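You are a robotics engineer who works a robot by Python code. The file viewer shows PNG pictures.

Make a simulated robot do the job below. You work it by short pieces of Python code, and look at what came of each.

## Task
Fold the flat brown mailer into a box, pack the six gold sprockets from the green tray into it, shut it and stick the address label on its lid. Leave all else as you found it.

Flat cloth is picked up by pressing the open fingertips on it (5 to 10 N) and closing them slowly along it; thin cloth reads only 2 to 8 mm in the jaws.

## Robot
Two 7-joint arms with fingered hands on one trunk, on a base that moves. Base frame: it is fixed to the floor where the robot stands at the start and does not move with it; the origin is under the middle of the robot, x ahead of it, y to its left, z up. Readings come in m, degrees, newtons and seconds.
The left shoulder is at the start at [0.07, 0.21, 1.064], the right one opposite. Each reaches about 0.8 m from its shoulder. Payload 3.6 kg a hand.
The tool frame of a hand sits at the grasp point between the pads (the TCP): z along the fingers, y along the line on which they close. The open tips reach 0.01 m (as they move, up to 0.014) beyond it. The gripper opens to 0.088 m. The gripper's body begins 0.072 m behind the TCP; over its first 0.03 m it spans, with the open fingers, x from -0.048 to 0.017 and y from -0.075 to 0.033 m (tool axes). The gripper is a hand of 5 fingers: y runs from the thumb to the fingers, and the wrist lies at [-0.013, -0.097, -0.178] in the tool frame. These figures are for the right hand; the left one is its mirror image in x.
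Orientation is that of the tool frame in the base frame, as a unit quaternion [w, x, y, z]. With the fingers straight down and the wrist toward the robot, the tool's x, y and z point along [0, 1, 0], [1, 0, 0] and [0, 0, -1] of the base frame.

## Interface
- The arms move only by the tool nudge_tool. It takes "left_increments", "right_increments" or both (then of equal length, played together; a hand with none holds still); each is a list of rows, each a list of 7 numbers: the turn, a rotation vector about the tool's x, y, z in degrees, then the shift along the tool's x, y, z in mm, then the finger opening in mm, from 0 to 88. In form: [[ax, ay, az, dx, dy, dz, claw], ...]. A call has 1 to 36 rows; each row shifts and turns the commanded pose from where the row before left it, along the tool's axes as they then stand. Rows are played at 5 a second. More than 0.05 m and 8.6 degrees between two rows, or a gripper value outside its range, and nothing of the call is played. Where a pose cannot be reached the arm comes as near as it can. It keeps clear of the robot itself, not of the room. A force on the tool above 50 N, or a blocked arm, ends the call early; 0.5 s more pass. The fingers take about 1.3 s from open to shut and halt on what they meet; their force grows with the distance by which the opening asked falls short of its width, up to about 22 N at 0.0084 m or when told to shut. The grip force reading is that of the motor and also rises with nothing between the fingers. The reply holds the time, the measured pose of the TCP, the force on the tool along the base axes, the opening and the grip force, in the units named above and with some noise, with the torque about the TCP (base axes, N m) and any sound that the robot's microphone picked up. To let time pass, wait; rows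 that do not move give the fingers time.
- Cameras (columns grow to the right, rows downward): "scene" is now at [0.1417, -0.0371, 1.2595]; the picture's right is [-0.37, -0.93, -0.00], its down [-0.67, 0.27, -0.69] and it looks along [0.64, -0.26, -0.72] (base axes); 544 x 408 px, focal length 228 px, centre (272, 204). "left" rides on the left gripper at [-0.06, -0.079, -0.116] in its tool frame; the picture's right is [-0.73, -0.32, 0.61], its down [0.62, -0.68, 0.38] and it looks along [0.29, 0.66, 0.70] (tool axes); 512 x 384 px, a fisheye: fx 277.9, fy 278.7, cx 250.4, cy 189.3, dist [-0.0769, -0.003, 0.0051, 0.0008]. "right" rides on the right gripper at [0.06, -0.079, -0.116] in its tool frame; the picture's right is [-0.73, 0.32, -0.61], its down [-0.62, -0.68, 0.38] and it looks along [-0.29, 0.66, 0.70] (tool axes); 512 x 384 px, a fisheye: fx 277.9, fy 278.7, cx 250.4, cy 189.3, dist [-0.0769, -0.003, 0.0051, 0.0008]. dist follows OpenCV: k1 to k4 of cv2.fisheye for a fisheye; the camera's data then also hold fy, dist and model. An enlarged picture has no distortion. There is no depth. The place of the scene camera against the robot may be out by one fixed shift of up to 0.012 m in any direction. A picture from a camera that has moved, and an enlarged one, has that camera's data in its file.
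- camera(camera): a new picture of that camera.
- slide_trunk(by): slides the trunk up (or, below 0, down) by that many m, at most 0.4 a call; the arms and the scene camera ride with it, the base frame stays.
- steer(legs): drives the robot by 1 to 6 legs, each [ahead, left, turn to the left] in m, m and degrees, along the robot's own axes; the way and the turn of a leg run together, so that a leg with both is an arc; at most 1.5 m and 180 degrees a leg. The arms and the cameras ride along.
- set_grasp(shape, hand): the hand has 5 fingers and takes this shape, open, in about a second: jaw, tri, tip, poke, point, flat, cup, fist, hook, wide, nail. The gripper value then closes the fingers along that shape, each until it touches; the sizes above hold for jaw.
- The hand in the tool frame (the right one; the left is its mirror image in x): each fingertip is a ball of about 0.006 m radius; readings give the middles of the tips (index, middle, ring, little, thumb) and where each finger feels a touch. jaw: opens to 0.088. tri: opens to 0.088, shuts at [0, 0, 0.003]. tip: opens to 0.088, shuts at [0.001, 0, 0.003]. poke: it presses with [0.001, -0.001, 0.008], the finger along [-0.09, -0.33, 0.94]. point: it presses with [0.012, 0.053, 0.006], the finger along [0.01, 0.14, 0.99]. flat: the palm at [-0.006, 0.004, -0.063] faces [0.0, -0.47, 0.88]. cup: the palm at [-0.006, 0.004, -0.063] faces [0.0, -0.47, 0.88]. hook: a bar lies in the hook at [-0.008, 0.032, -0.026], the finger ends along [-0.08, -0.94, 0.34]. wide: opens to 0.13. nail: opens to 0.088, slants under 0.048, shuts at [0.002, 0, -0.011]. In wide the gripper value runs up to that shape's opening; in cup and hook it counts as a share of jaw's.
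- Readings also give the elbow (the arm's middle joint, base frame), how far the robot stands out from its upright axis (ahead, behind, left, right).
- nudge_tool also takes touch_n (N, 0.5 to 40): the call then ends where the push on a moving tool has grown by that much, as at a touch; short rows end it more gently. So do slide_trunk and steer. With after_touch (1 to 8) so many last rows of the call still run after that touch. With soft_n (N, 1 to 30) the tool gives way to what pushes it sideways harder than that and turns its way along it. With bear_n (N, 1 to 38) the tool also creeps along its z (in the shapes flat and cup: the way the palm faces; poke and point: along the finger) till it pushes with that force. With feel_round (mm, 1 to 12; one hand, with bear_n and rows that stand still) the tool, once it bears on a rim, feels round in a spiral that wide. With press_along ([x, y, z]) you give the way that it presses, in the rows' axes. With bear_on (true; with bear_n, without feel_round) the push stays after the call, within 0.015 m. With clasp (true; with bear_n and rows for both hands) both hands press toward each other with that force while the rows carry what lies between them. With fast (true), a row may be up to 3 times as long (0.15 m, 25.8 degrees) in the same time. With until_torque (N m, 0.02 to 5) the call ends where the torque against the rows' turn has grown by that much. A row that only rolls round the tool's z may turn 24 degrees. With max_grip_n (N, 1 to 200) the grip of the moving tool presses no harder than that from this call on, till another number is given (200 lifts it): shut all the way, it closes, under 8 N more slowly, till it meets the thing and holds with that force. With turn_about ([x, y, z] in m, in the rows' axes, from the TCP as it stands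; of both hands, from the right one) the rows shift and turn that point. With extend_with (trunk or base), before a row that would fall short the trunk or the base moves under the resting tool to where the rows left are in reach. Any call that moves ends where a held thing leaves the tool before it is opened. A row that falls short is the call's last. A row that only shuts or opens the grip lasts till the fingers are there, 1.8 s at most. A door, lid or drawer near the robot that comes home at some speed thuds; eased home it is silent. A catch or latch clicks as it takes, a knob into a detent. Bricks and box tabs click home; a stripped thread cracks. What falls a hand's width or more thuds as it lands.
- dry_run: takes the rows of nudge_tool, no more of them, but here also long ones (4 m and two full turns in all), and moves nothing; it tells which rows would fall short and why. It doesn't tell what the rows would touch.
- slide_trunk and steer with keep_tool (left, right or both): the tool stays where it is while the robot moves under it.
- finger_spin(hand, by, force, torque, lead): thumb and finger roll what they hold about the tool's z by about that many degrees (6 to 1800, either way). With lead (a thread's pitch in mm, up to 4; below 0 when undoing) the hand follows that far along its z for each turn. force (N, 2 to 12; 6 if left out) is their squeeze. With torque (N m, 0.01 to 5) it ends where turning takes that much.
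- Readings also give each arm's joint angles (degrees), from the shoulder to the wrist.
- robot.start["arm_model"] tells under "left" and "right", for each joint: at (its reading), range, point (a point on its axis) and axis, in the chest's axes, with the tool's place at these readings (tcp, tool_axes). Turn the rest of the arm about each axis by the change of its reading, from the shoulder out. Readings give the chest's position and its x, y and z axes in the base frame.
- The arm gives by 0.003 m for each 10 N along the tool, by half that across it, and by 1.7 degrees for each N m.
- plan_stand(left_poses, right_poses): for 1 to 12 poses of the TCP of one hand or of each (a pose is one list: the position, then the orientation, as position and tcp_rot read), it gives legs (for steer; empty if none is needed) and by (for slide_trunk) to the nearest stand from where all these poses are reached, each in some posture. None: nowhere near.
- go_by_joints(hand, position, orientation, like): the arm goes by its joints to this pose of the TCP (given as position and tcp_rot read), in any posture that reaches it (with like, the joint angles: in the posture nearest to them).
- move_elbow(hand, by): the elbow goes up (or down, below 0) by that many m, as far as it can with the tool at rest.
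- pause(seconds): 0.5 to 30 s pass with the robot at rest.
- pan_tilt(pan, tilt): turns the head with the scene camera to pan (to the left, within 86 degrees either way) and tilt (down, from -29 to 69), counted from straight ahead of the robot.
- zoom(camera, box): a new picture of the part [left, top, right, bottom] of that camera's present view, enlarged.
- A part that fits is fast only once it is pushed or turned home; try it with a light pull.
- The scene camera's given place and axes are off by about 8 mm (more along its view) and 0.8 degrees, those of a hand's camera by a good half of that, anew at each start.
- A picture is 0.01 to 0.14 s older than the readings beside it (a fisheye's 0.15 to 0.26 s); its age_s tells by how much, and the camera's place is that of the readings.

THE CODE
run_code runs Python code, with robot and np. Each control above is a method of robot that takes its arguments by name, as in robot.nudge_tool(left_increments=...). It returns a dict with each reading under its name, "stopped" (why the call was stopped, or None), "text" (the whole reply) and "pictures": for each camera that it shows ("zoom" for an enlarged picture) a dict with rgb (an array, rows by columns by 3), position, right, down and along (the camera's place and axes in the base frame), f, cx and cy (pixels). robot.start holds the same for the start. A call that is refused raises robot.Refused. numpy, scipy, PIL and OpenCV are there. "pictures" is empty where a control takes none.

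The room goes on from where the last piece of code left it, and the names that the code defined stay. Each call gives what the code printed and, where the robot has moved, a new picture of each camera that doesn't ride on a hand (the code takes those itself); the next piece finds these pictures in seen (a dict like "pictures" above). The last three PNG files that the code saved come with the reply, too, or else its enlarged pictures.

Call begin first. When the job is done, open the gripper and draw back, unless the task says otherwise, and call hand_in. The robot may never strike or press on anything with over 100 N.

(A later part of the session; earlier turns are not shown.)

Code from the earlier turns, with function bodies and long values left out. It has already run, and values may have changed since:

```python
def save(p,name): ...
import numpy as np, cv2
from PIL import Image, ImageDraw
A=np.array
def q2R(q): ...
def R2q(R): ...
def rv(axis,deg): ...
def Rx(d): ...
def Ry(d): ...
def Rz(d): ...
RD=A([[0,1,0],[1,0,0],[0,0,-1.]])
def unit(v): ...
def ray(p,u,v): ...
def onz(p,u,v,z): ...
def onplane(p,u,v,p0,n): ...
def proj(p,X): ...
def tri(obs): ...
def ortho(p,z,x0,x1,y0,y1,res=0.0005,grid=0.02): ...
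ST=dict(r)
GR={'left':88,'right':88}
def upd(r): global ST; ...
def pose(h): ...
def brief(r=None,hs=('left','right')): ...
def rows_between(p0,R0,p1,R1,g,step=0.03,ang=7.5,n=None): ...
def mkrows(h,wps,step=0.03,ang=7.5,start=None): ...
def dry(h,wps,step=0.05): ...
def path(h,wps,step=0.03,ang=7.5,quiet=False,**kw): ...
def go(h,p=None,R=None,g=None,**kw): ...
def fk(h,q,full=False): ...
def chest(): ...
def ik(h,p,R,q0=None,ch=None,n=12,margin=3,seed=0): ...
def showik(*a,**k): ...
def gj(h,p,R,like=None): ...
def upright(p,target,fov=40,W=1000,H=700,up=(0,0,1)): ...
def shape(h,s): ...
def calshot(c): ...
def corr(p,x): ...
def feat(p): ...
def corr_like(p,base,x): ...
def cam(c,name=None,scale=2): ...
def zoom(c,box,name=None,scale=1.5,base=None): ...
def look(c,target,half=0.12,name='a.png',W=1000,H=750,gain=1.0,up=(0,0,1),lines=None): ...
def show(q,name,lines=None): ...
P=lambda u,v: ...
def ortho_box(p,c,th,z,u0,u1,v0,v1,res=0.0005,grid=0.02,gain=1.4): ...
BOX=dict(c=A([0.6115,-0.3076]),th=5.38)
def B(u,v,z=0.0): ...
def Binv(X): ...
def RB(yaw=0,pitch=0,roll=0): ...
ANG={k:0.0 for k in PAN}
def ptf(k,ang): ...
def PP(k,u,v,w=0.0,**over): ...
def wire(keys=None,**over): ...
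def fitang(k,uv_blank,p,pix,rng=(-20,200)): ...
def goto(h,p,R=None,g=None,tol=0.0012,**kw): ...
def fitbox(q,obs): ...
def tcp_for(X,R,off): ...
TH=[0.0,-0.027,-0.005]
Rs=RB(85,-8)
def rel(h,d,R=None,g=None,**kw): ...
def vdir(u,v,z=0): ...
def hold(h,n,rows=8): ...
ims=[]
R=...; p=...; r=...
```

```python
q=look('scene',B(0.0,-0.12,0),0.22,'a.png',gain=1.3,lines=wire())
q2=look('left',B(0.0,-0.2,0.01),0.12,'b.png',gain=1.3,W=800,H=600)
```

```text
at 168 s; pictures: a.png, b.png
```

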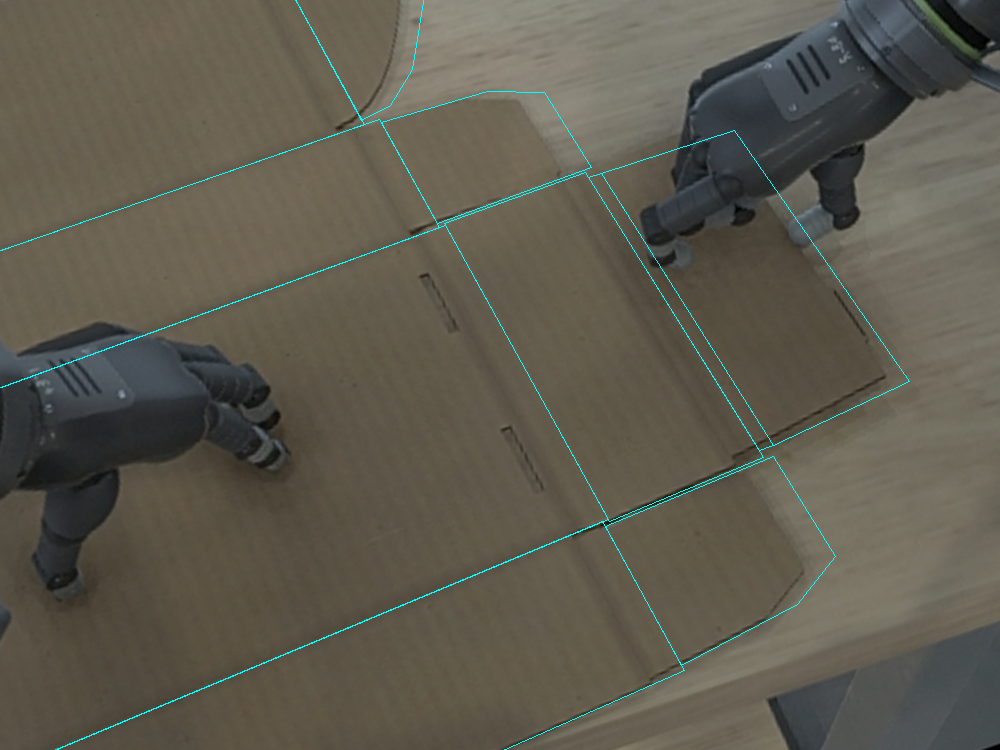

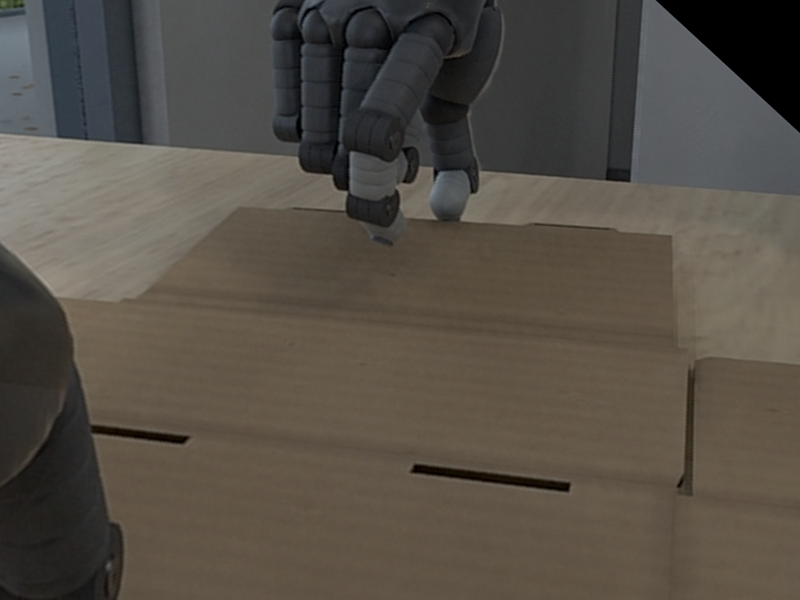

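```python
fitbox(q,[('base',(.045,-.1245),(439,303)),('base',(-.045,-.1245),(522,459)),('FR',(-.139,-.208),(805,570)),('KR',(.139,-.208),(521,100))])
p,R=pose('right'); e=Binv(p+R@A(TH)); print(e)
c=A([-0.206,0.0015]); d=e[1:]-c; r0=np.linalg.norm(d); a0=np.degrees(np.arctan2(d[1],-d[0])); print(r0,a0)
for a1 in [30,45,60]:
    wps=[(tcp_for(B(e[0],c[0]-(r0-0.001)*np.cos(np.radians(a)),c[1]+(r0-0.001)*np.sin(np.radians(a))),R,TH),R) for a in np.linspace(a0,a1,5)[1:]]
    r=path('right',wps,quiet=True); a0=a1
    p,_=pose('right'); print(a1,Binv(p+R@A(TH)),r['right_force'],r.get('right_touch'),r['stopped'])
q2=look('left',B(0.0,-0.2,0.03),0.12,'b.png',gain=1.3,W=800,H=600,lines=wire(['SR','IR'],PR=30,IR=30))
```

```text
{'c': array([ 0.6045, -0.2943]), 'th': np.float64(5.648992000787981)} [ 0.1 -1.3  0.6  1.5 -0.4  0.  -0.4 -0.4]
[ 0.002  -0.281   0.0176]
0.07673428688428108 12.097005714907613
30 [ 0.0008 -0.2727  0.04  ] [1.3, -7.2, 2.5] [None, None, None, None, [-0.0031, -0.0278, -0.004]] None
45 [ 0.0008 -0.2607  0.0571] [-1.2, -9.9, 6.8] [None, None, None, None, [-0.0023, -0.0263, -0.0048]] None
60 [ 0.0043 -0.2422  0.065 ] [-0.3, -0.7, -0.2] None None
at 176 s; pictures: scene, b.png
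```

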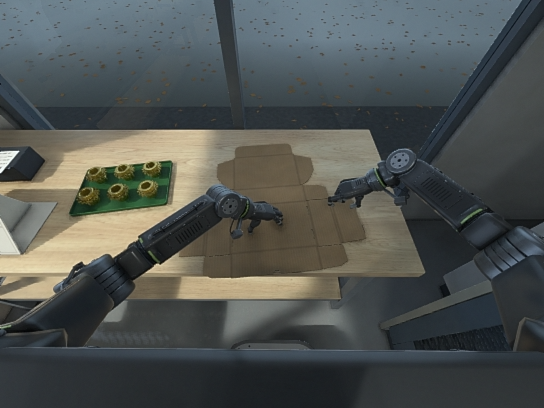

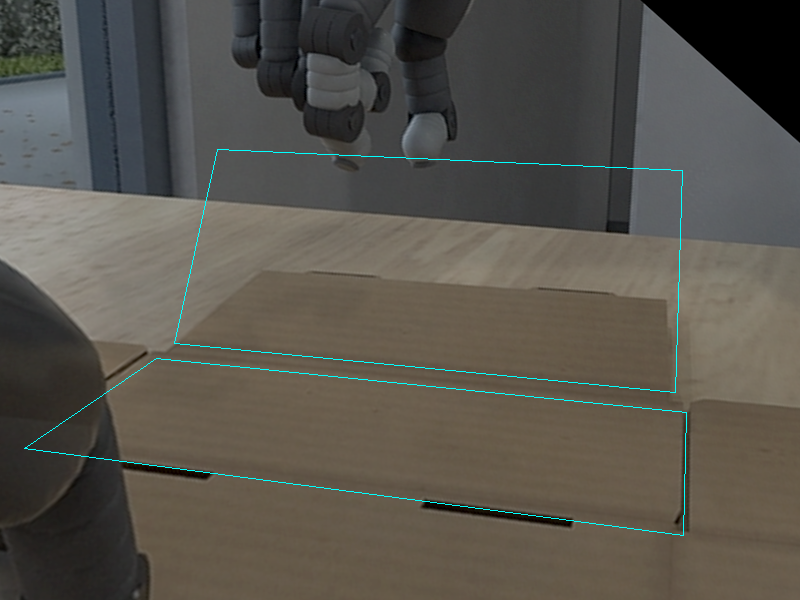

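```python
for a in [0,4,6,8,10]:
    print(a,proj(q2,PP('IR',-.079,-.281,0.0015,PR=a,IR=a)),proj(q2,PP('IR',.079,-.281,0.0015,PR=a,IR=a)))
q3=look('right',B(0.0,-0.27,0.01),0.09,'a.png',gain=1.3,W=800,H=600,lines=wire(['SR','IR'],PR=6,IR=6))
```

```text
0 [670.1556 325.8906] [264.2783 292.8957]
4 [672.2669 299.5667] [262.4066 268.8741]
6 [673.2922 286.7804] [260.9499 257.1843]
8 [674.2935 274.2896] [259.1428 245.7525]
10 [675.2681 262.1304] [256.9832 234.6136]
at 178 s; pictures: a.png
```

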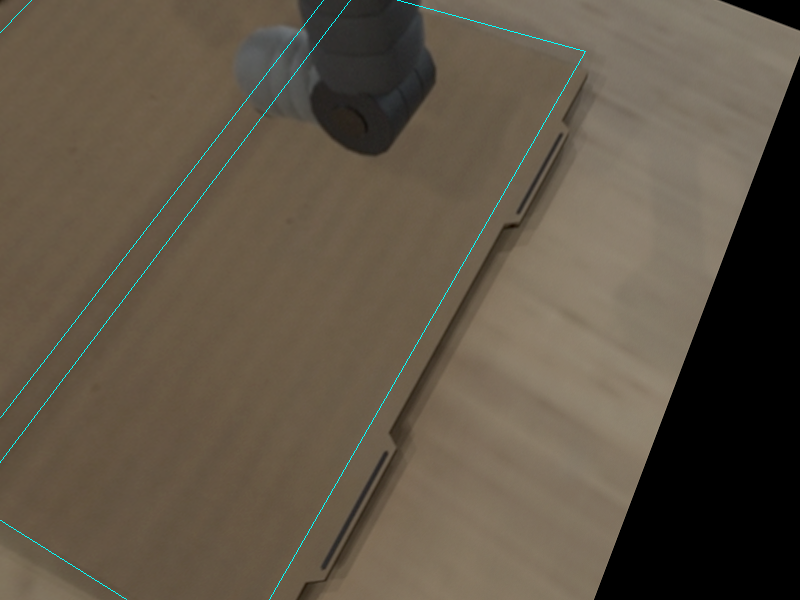

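```python
ANG.update(PR=4,IR=4)
def path2(wl,wr,step=0.03,ang=7.5,quiet=False,**kw):
    (pl,Rl),(pr,Rr)=pose('left'),pose('right'); L=[];Rr_=[]; gl,gr=GR['left'],GR['right']
    for a,b in zip(wl,wr):
        pl1=A(a[0]) if a[0] is not None else pl; Rl1=a[1] if len(a)>1 and a[1] is not None else Rl
        pr1=A(b[0]) if b[0] is not None else pr; Rr1=b[1] if len(b)>1 and b[1] is not None else Rr
        if len(a)>2 and a[2] is not None: gl=a[2]
        if len(b)>2 and b[2] is not None: gr=b[2]
        n=max(len(rows_between(pl,Rl,pl1,Rl1,gl,step,ang)),len(rows_between(pr,Rr,pr1,Rr1,gr,step,ang)))
        L+=rows_between(pl,Rl,pl1,Rl1,gl,n=n); Rr_+=rows_between(pr,Rr,pr1,Rr1,gr,n=n)
        pl,Rl,pr,Rr=pl1,Rl1,pr1,Rr1
    for i in range(0,len(L),36):
        r=upd(robot.nudge_tool(left_increments=L[i:i+36],right_increments=Rr_[i:i+36],**kw))
        j=min(i+35,len(L)-1); GR['left']=L[j][6]; GR['right']=Rr_[j][6]
        if r['stopped']: break
    if not quiet: brief(r)
    return r
def shape(h,s):
    r=upd(robot.set_grasp(shape=s,hand=h)); GR[h]={'poke':0,'point':0,'fist':0,'wide':130}.get(s,88); return r
rel('left',[0,0,0.05],quiet=True)
shape('left','poke'); shape('right','poke')
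PK=[0,0,0.008]
RLp=Rz(-15)@Ry(-10)@RD; RRp=Rz(20)@Ry(-10)@RD
path2([(tcp_for(B(0.10,0.24,0.06),RLp,PK),RLp)],[(tcp_for(B(0.10,-0.24,0.06),RRp,PK),RRp)],quiet=True)
path2([(tcp_for(B(0.10,0.24,0.015),RLp,PK),RLp)],[(tcp_for(B(0.10,-0.24,0.015),RRp,PK),RRp)])
path2([(tcp_for(B(0.10,0.24,0.0015),RLp,PK),RLp)],[(tcp_for(B(0.10,-0.24,0.0015),RRp,PK),RRp)],step=0.004)
print(ST.get('left_touch'),ST.get('right_touch'),ST['left_fingertips'][0],ST['right_fingertips'][0])
q=look('scene',B(0.03,0,0),0.36,'a.png',gain=1.3,lines=wire())
```

```text
left p [0.6792, -0.0477, 0.8243] q [0.071, 0.789, 0.608, 0.053] F [-1.0, 0.4, 0.2] op 0.0 gf 0.0
right p [0.7262, -0.522, 0.8225] q [0.049, 0.574, 0.814, 0.069] F [0.8, -0.5, 0.2] op 0.0001 gf 0.0
   None ['time: 188.7', "left joints allow a turn about the tool's z of: [100.0, -90.0]", "right joints allow a turn about the tool's z of: [110.0, -10.0]"]
left p [0.6794, -0.0459, 0.8075] q [0.069, 0.792, 0.605, 0.054] F [0.3, -0.1, -0.3] op 0.0 gf 0.0
right p [0.7276, -0.5246, 0.8097] q [0.05, 0.571, 0.816, 0.071] F [-0.9, -0.1, -0.6] op 0.0001 gf 0.0
   None ['time: 190.0', "left joints allow a turn about the tool's z of: [100.0, -90.0]", "right joints allow a turn about the tool's z of: [130.0, -10.0]"]
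None None [-0.002, 0.0017, 0.0039] [0.0025, 0.0005, 0.003]
at 190 s; pictures: scene, a.png
```

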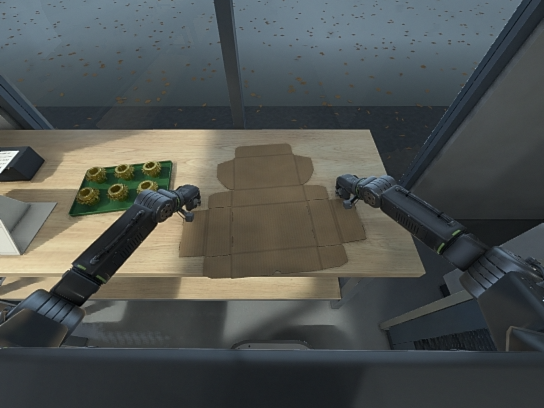

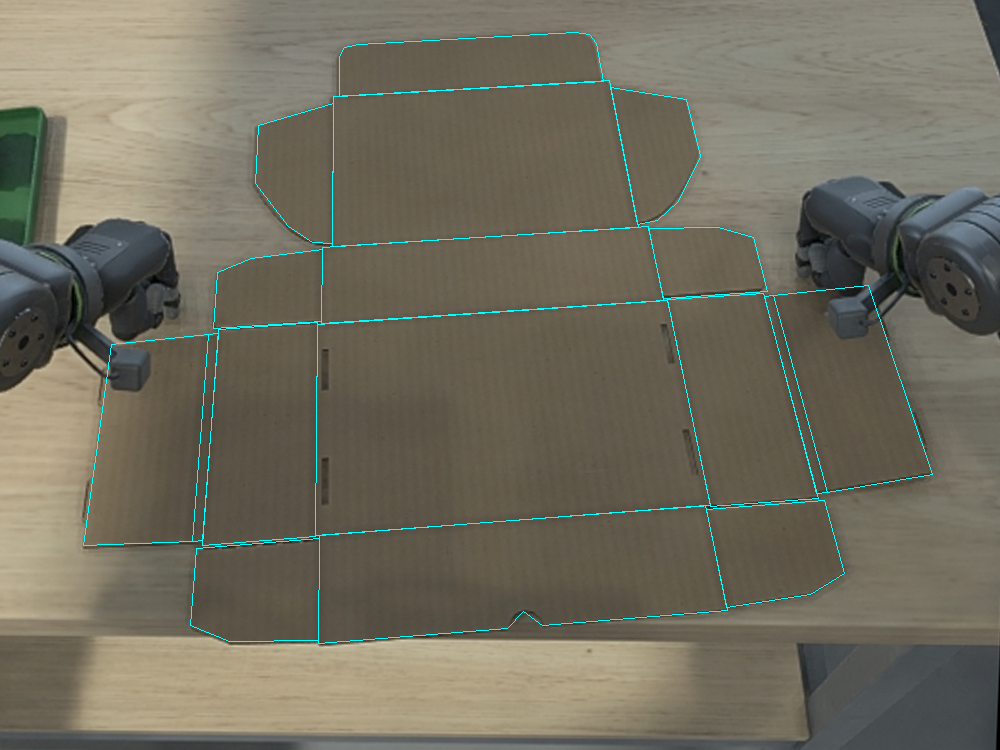

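```python
pl,_=pose('left'); pr,_=pose('right')
path2([(pl,),(A([0.638,-0.058,pl[2]]),)],[(pr+[0,0,-0.0015],),(A([0.638,-0.537,pr[2]-0.0015]),)],step=0.005)
print(ST.get('left_touch'),ST.get('right_touch'))
BOX.update(c=A([0.553,-0.297]),th=0.0)
q=look('scene',B(0.03,0,0),0.36,'a.png',gain=1.3,lines=wire())
```

```text
left p [0.6391, -0.0573, 0.8083] q [0.069, 0.792, 0.605, 0.055] F [1.6, 0.3, 4.1] op 0.0 gf 0.1
right p [0.6363, -0.5366, 0.8085] q [0.05, 0.571, 0.816, 0.071] F [0.1, 0.6, -0.6] op 0.0001 gf 0.2
   None ['time: 194.6', "left joints allow a turn about the tool's z of: [180.0, -80.0]", "right joints allow a turn about the tool's z of: [90.0, -20.0]"]
[[-0.0036, 0.0021, 0.0091], None, None, None, None] None
at 195 s; pictures: scene, a.png
```

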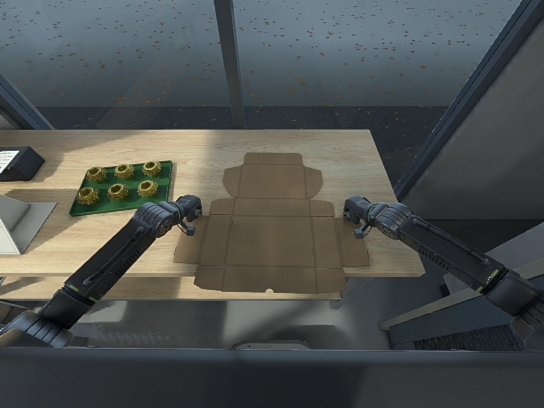

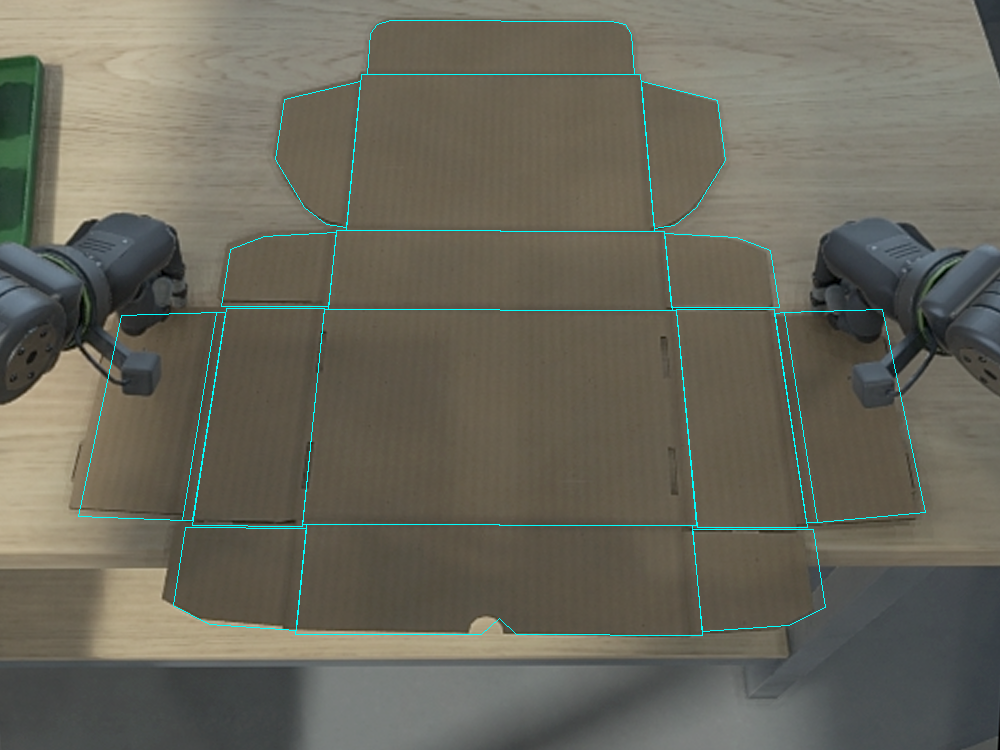

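```python
fitbox(q,[('F',(-.147,0),(486,617)),('IL',(-.079,.281),(70,508)),('IR',(-.079,-.281),(915,518)),('base',(.045,-.1245),(664,357)),('base',(-.045,-.1245),(673,471))])
pl,_=pose('left'); pr,_=pose('right')
path2([(pl+[0.004,0,0.07],)],[(pr+[0.004,0,0.09],)],quiet=True)
shape('left','jaw'); shape('right','tip')
RH=RB(-65)@Rx(-1.5)
goto('left',B(0.03,0.06,0.025),RH)
go('left',B(0.03,0.06,0.011),step=0.005,quiet=True); hold('left',14)
THB=[0,-0.05,0.001]   # thumb ball, open
Rt=RB(25,-45)
def arcpt(th,r=0.0525,off=0.0075):
    t=np.radians(th); return A([-r*np.cos(t)-off*np.sin(t), r*np.sin(t)-off*np.cos(t)])
def front_tip(th,v=-0.06):
    if th<45:
        t=np.radians(th); d=A([-0.0725*np.cos(t),0.0725*np.sin(t)])+0.02*A([.707,-.707])+0.0085*A([-.707,-.707])
    else: d=arcpt(th)
    return B(-0.0845+d[0],v,0.0015+d[1])
wps=[(tcp_for(A([0.375,-0.42,0.88]),Rt,THB),Rt),(tcp_for(front_tip(-10)+[-0.035,0,0],Rt,THB),Rt),(tcp_for(front_tip(-10),Rt,THB),Rt)]
dry('right',wps+[(tcp_for(front_tip(t),Rt,THB),Rt) for t in(30,60,90,120,150)]);
```

```text
{'c': array([ 0.5538, -0.291 ]), 'th': np.float64(-0.9375127719000682)} [-0.  -0.2 -1.8 -0.2  1.4 -0.5  0.8 -0.3 -0.4  0.5]
left p [0.5848, -0.2326, 0.8247] q [0.013, 0.978, 0.208, 0.005] F [0.2, 0.4, -0.7] op 0.0878 gf 0.1
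   None ['time: 201.7', "left joints allow a turn about the tool's z of: [150.0, -90.0]"]
hold left [-3.0, 5.0, 15.1] [0.5847, -0.2301, 0.8125] [None, [0.0073, 0.0538, 0.0095], None, None, [-0.0027, -0.0546, 0.0057]]
every row is in reach
right fingertips at the last pose, as now bent (base frame): [[0.573, -0.322, 0.904], [0.517, -0.356, 0.896], [0.516, -0.371, 0.899], [0.516, -0.382, 0.903], [0.51, -0.351, 0.835]]
at 206 s; pictures: scene
```

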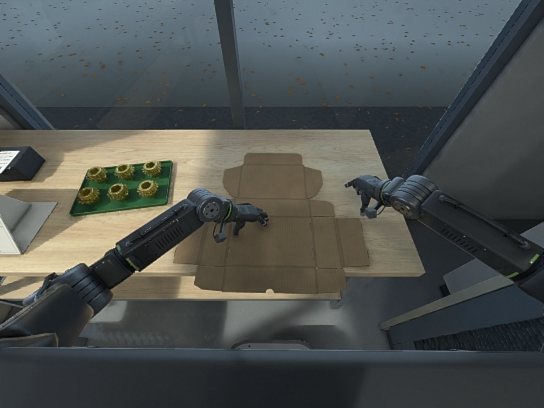

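```python
V=-0.075
wps=[(tcp_for(A([0.375,-0.44,0.88]),Rt,THB),Rt),(tcp_for(front_tip(-10,V)+[-0.035,0,0],Rt,THB),Rt),(tcp_for(front_tip(-10,V),Rt,THB),Rt)]
path('right',wps)
def mean_force(h,t=1.0):
    r=upd(robot.pause(seconds=t)); return A(r[h+'_force'])
print(mean_force('right'))
a0=-10
for a1 in [20,45,70,90]:
    r=path('right',[(tcp_for(front_tip(t,V),Rt,THB),Rt) for t in np.linspace(a0,a1,5)[1:]],quiet=True); a0=a1
    print(a1,mean_force('right'),ST.get('right_touch'),ST['left_force'],r['stopped'])
q=look('scene',B(-0.03,0,0.02),0.3,'a.png',gain=1.3,lines=wire(F=90))
```

```text
right p [0.4363, -0.3488, 0.8045] q [0.206, 0.502, 0.775, 0.323] F [0.0, 1.1, 0.2] op 0.0797 gf 0.1
   None ['time: 212.0', "right joints allow a turn about the tool's z of: [10.0, -230.0]"]
[-0.8 -0.3  0.4]
20 [-2.6 -1.  -2.7] [None, None, None, None, [-0.0014, -0.0431, -0.0166]] [1.6, 0.0, 14.9] None
45 [-4.  -4.1 -2.6] [None, None, None, None, [-0.0011, -0.0416, -0.0159]] [0.7, 1.8, 14.5] None
70 [-3.2 -3.  -3.2] [None, None, None, None, [-0.0011, -0.0455, 0.0008]] [2.1, -0.3, 14.1] None
90 [-2.9 -4.  -2.1] [None, None, None, None, [-0.0011, -0.0465, 0.002]] [2.4, -0.9, 13.1] None
at 224 s; pictures: scene, a.png
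```

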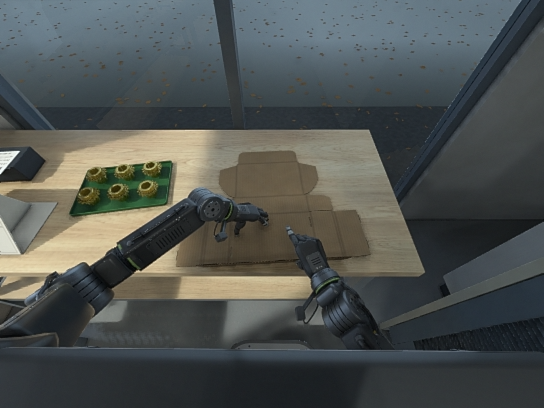

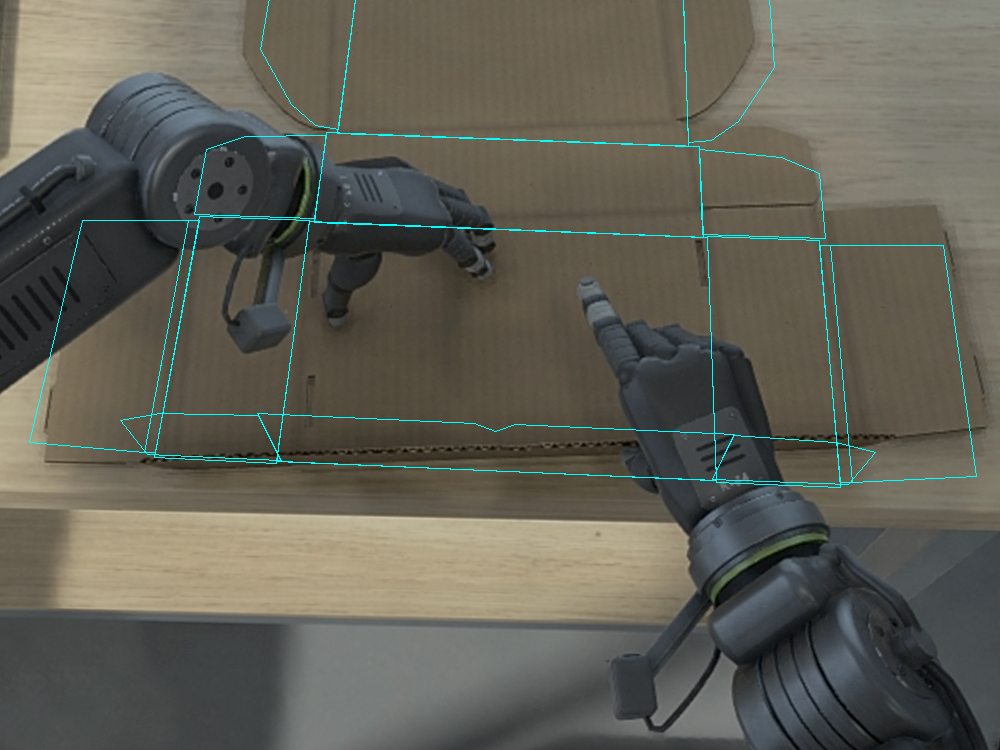

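```python
fitbox(q,[('IL',(-.079,.281),(46,461)),('IR',(-.079,-.281),(987,428)),('IR',(.079,-.281),(936,206)),('base',(.045,-.1245),(702,263)),('base',(-.045,.1245),(310,400))])
p,R=pose('right'); e=Binv(p+R@A(THB)); print('thumb',e)
d=A([e[0]+0.0845,e[2]-0.0015]); print('angle by thumb',np.degrees(np.arctan2(d[1],-d[0])+np.arcsin(0.0075/np.linalg.norm(d))))
q2=look('left',B(-0.09,-0.1,0.03),0.14,None,gain=1.3,W=800,H=600)
path('right',[(tcp_for(B(e[0]-0.03,e[1],e[2]-0.012),R,THB),R),(tcp_for(B(e[0]-0.065,e[1],e[2]-0.012),R,THB),R)],step=0.01)
q=look('scene',B(-0.03,0,0.02),0.3,'a.png',gain=1.3,lines=wire(F=45))
```

```text
{'c': array([ 0.5631, -0.2967]), 'th': np.float64(3.3592830184785636)} [-1.6 -0.9  1.   0.2  0.6 -1.5 -0.2  0.5  0.1  1. ]
thumb [-0.1053 -0.0635  0.0521]
angle by thumb 75.49301173527348
right p [0.4272, -0.3554, 0.8784] q [0.21, 0.504, 0.773, 0.323] F [0.0, -0.4, 0.3] op 0.084 gf 0.0
   None ['time: 229.8', "right joints allow a turn about the tool's z of: [20.0, -220.0]"]
at 230 s; pictures: scene, a.png
```

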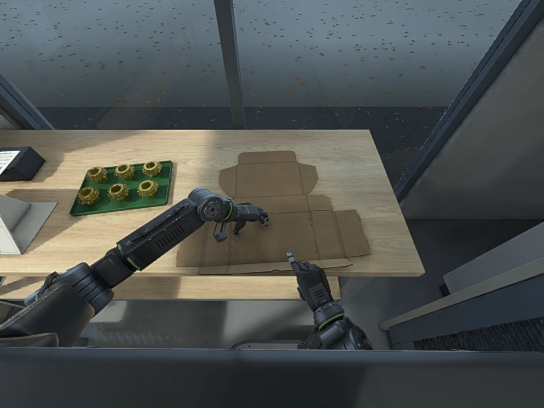

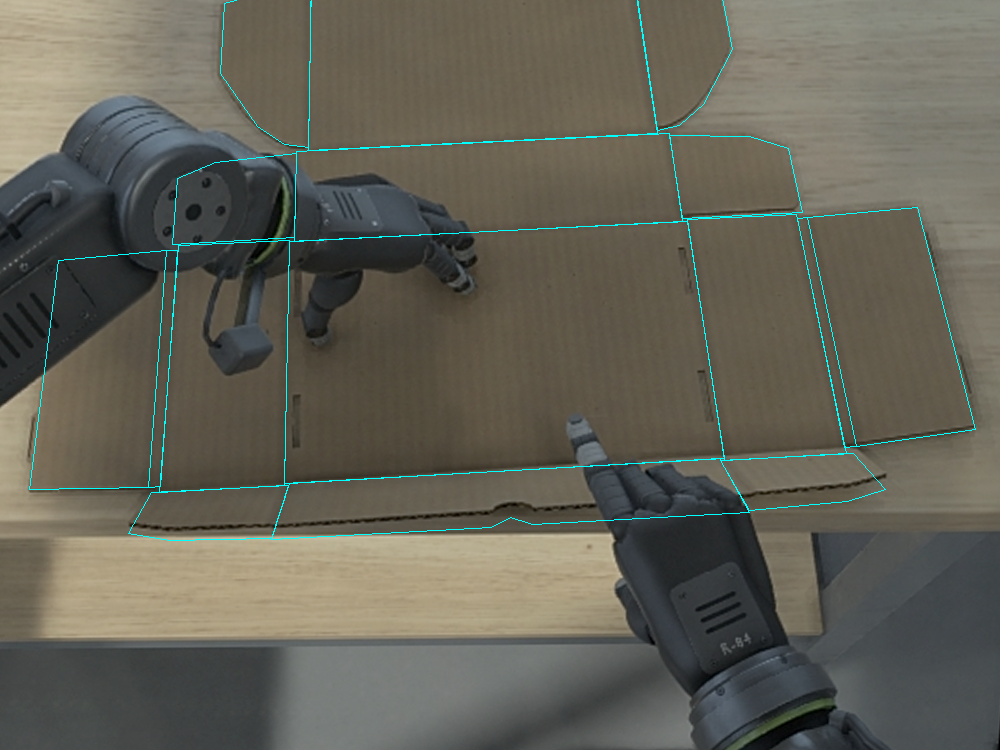

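```python
print(fitang('F',(-.147,0),q,(513,504)))
hold('left',22)
V=-0.04
path('right',[(tcp_for(front_tip(45,V)+vdir(-0.012,0),Rt,THB),Rt)]+[(tcp_for(front_tip(t,V),Rt,THB),Rt) for t in np.arange(50,114,7)],quiet=True)
print(mean_force('right'),ST.get('right_touch'),ST['left_force'])
p,R=pose('right'); e=Binv(p+R@A(THB)); d=A([e[0]+0.0845,e[2]-0.0015]); print('angle by thumb',np.degrees(np.arctan2(d[1],-d[0])+np.arcsin(0.0075/np.linalg.norm(d))))
q1=look('scene',B(-0.03,0,0.02),0.3,'b.png',gain=1.3,lines=wire(F=113))
path('right',[(tcp_for(front_tip(t,V),Rt,THB),Rt) for t in [105,95,85,70]],quiet=True)
q=look('scene',B(-0.03,0,0.02),0.3,'a.png',gain=1.3,lines=wire(F=90))
```

```text
(np.float64(52.5), 2.7044682361956727)
hold left [2.7, 0.8, 22.3] [0.5848, -0.2331, 0.8114] [None, [0.0064, 0.052, 0.0099], None, None, [-0.0033, -0.0512, 0.0074]]
[-4.4 -1.9 -0.7] [None, None, None, None, [-0.0025, -0.0466, 0.0047]] [3.9, -1.8, 20.6]
angle by thumb 112.6506099800541
at 242 s; pictures: scene, b.png, a.png
```

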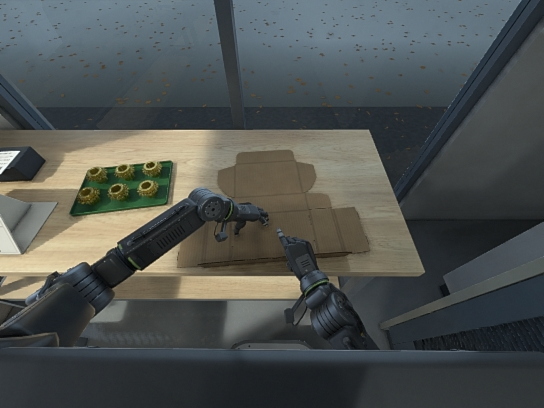

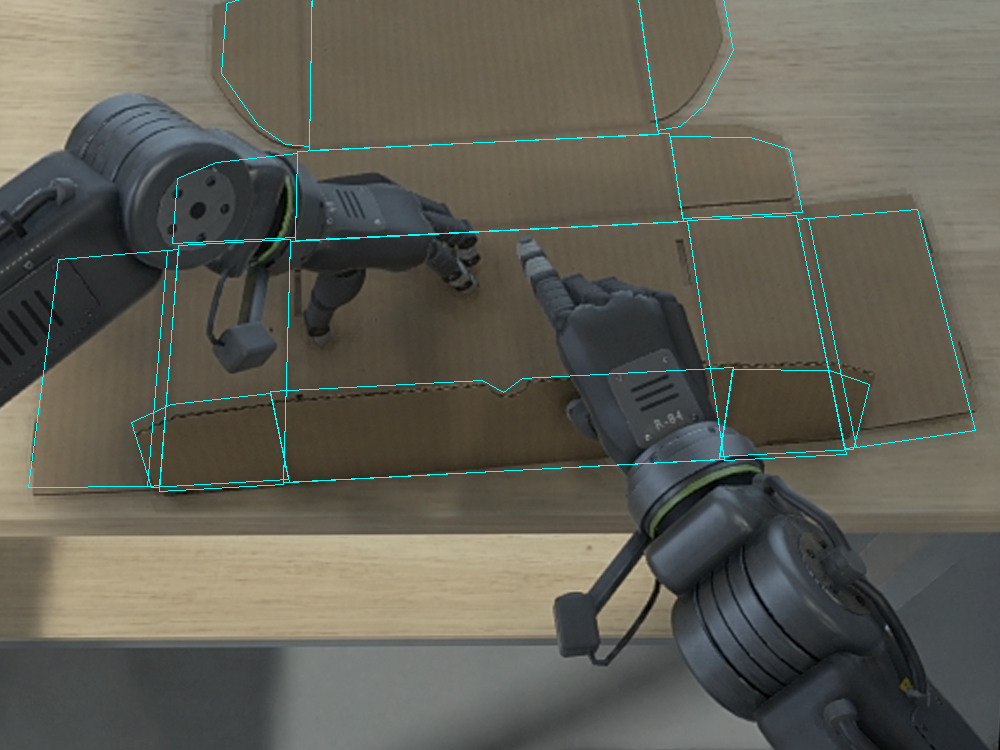

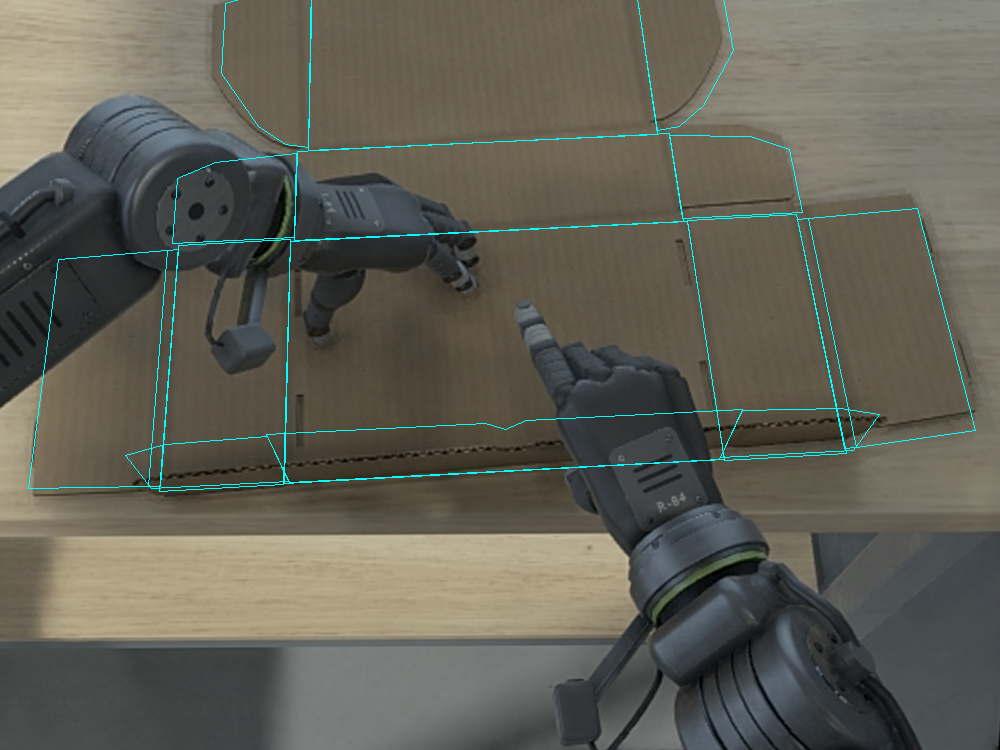

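```python
rel('right',vdir(-0.04,0,0),quiet=True)
q=look('scene',B(-0.03,0,0.02),0.3,None,gain=1.3)
fitbox(q,[('IL',(-.079,.281),(34,494)),('IR',(-.079,-.281),(970,411)),('IR',(.079,-.281),(911,194)),('base',(.045,-.1245),(683,262)),('base',(-.045,.1245),(299,420))])
show(q,'a.png',wire(F=73))
upd(robot.pause(seconds=15))
q2=look('scene',B(-0.03,0,0.02),0.3,'b.png',gain=1.3,lines=wire(F=73))
```

```text
{'c': array([ 0.5671, -0.2963]), 'th': np.float64(4.986826721687231)} [-3.  -0.4  5.1 -0.  -0.4 -1.4 -0.7  0.4 -1.  -0.4]
at 263 s; pictures: scene, a.png, b.png
```

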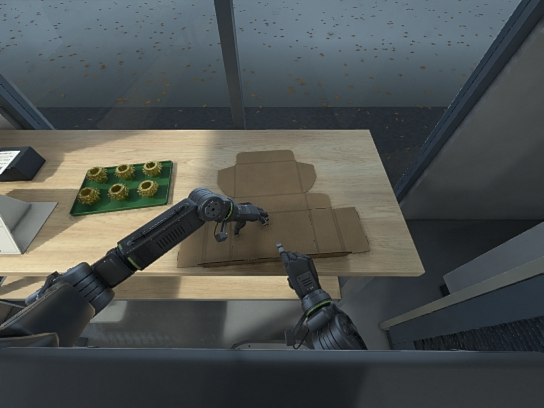

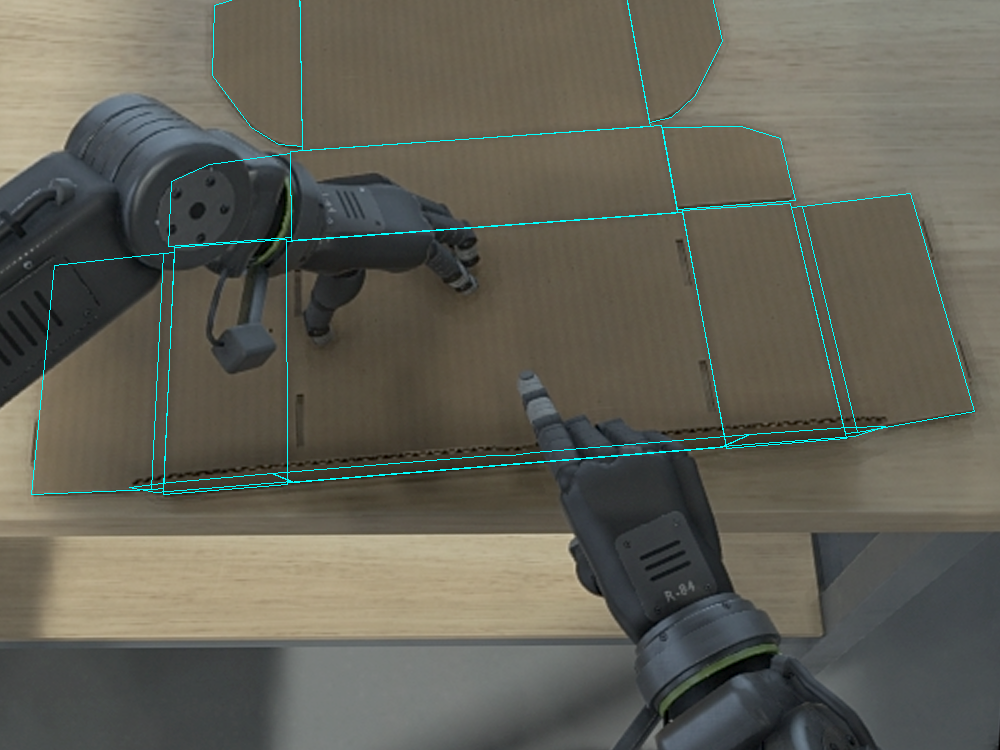

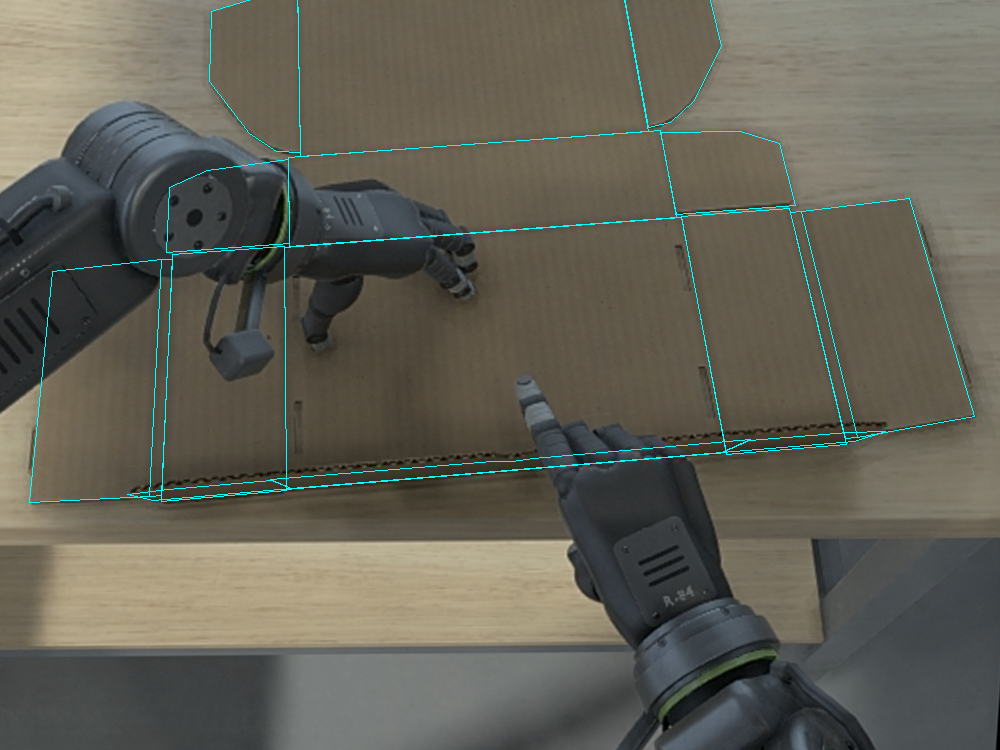

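```python
V=-0.03
path('right',[(tcp_for(front_tip(70,V),Rt,THB),Rt)]+[(tcp_for(front_tip(t,V),Rt,THB),Rt) for t in np.linspace(77,127,8)],quiet=True)
print(mean_force('right'),ST.get('right_touch'),ST['left_force'])
p,R=pose('right'); e=Binv(p+R@A(THB)); d=A([e[0]+0.0845,e[2]-0.0015]); print('angle by thumb',np.degrees(np.arctan2(d[1],-d[0])+np.arcsin(0.0075/np.linalg.norm(d))))
q1=look('scene',B(-0.03,0,0.02),0.3,'b.png',gain=1.3,lines=wire(F=127))
path('right',[(tcp_for(front_tip(t,V),Rt,THB),Rt) for t in [118,108,98,88,75,60]],quiet=True)
q=look('scene',B(-0.03,0,0.02),0.3,'a.png',gain=1.3,lines=wire(F=90))
```

```text
[-6.2  0.8 -0.2] [None, None, None, None, [-0.002, -0.0481, 0.0055]] [2.9, -1.0, 21.2]
angle by thumb 126.44197657586474
at 273 s; pictures: scene, b.png, a.png
```

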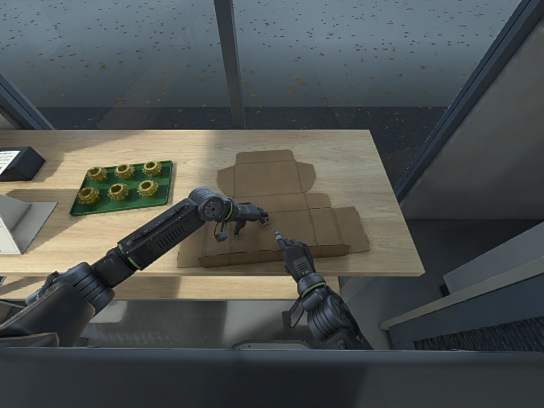

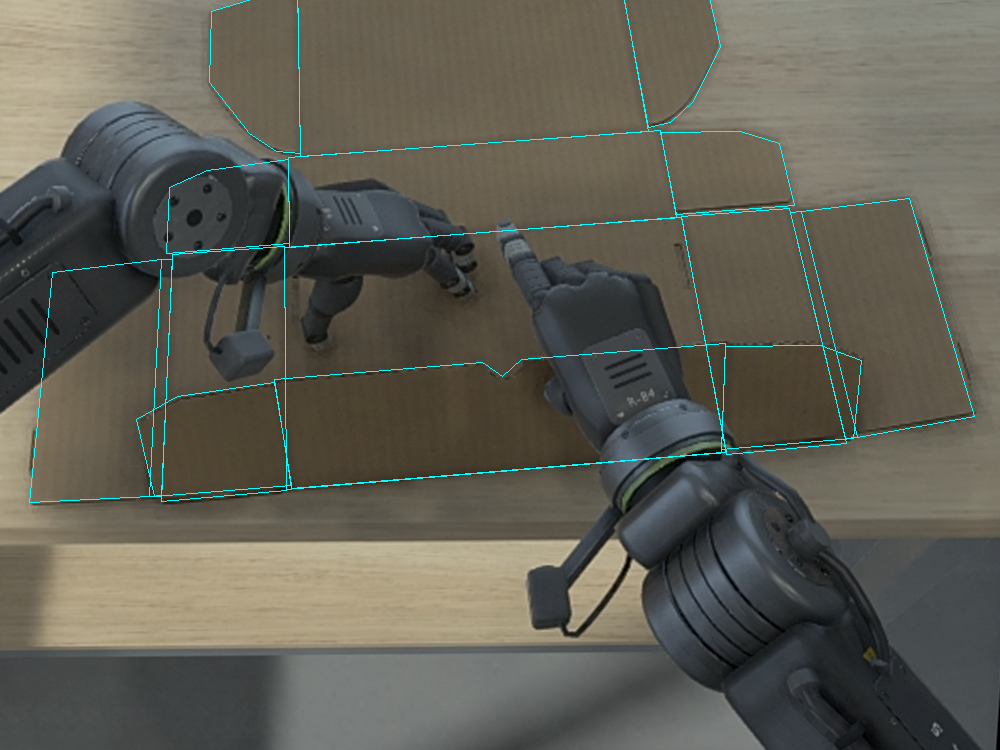

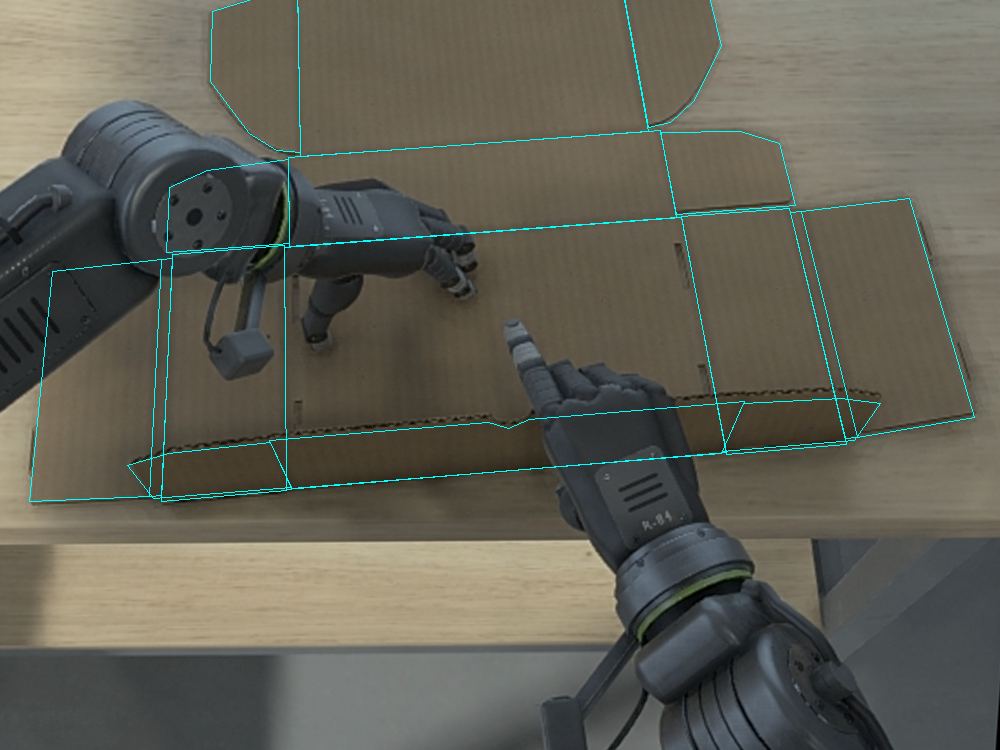

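```python
ANG.update(F=93.5)
rel('right',vdir(-0.03,-0.05,0.10),quiet=True)
Rv=Rz(60)@Ry(-35)@RD
go('right',[0.53,-0.50,1.06],Rv,quiet=True)
co=cam('scene')['position']
P0=A([0.55,-0.46,1.10]); xa=unit(co-P0); ya=unit(np.cross(xa,[0,0,1])); 
best=None
for s in np.arange(0,360,10):
    R=np.c_[xa,ya,np.cross(xa,ya)]@Rx(s); a=R@A([0,.605,.796]); sc=a@unit([0.5,0.8,-0.1])
    if best is None or sc>best[0]: best=(sc,R)
Rv=best[1]; dry('right',[(P0,Rv)]); goto('right',P0,Rv)
def toolplane(h,c,ax=(1,2),rng=((-0.15,0.11),(-0.23,0.03)),res=0.0006,fix=0.0):
    p,R=pose(h); q=look(c,p+R@A([0,-0.02,-0.09]),0.19,None,W=900,H=900,gain=1.6)
    a=np.arange(*rng[0],res); b=np.arange(*rng[1],res); X=np.full((len(b),len(a),3),fix); X[...,ax[0]]=a[None]; X[...,ax[1]]=b[:,None]
    uv=proj(q,X@R.T+p).astype(np.float32); im=Image.fromarray(cv2.remap(q['rgb'],uv[...,0],uv[...,1],cv2.INTER_CUBIC)); d=ImageDraw.Draw(im)
    for x in np.arange(-0.24,0.2,0.02):
        for y in np.arange(-0.24,0.2,0.02):
            u,v=(x-rng[0][0])/res,(y-rng[1][0])/res; d.ellipse([u-1,v-1,u+1,v+1],fill=(0,255,255))
        d.text(((x-rng[0][0])/res-8,0),'%d'%round(x*1000),fill=(255,255,0)); d.text((0,(x-rng[1][0])/res-5),'%d'%round(x*1000),fill=(255,255,0))
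    return A(im)
ims=[]
for s,g in [('jaw',88),('jaw',0),('tip',88),('tip',0),('poke',0),('point',0),('flat',88),('wide',130)]:
    if ST['right_shape']!=s: shape('right',s)
    upd(robot.nudge_tool(right_increments=[[0,0,0,0,0,0,g]]*3)); GR['right']=g
    ims.append(toolplane('right','scene'))
Image.fromarray(np.vstack([np.hstack(ims[:4]),np.hstack(ims[4:])])).save('a.png')
```

```text
right hand would fall short: row 1, 2, 3 (row 1: joint 4 at its end (1 is at the shoulder); short by 0.042 m and 13.0 degrees; another posture of the arm reaches the last pose; with extend_with the robot looks for a place from which the rows are in reach)
right fingertips at the last pose, as now bent (base frame): [[0.587, -0.441, 1.127], [0.555, -0.497, 1.112], [0.562, -0.508, 1.105], [0.568, -0.517, 1.1], [0.512, -0.475, 1.073]]
right p [0.4679, -0.3805, 0.9768] q [0.19, 0.489, 0.782, 0.338] F [-0.5, -0.2, 0.6] op 0.0859 gf 0.0
   None ['time: 280.2', 'right hand out of reach, approached as far as the arm can: row 1 (row 1: joint 4 at its end (1 is at the shoulder); short by 0.017 m and 6.0 degrees)', "right joints allow a turn about the tool's z of: [10.0, -230.0]"]
at 316 s; pictures: scene, a.png
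```

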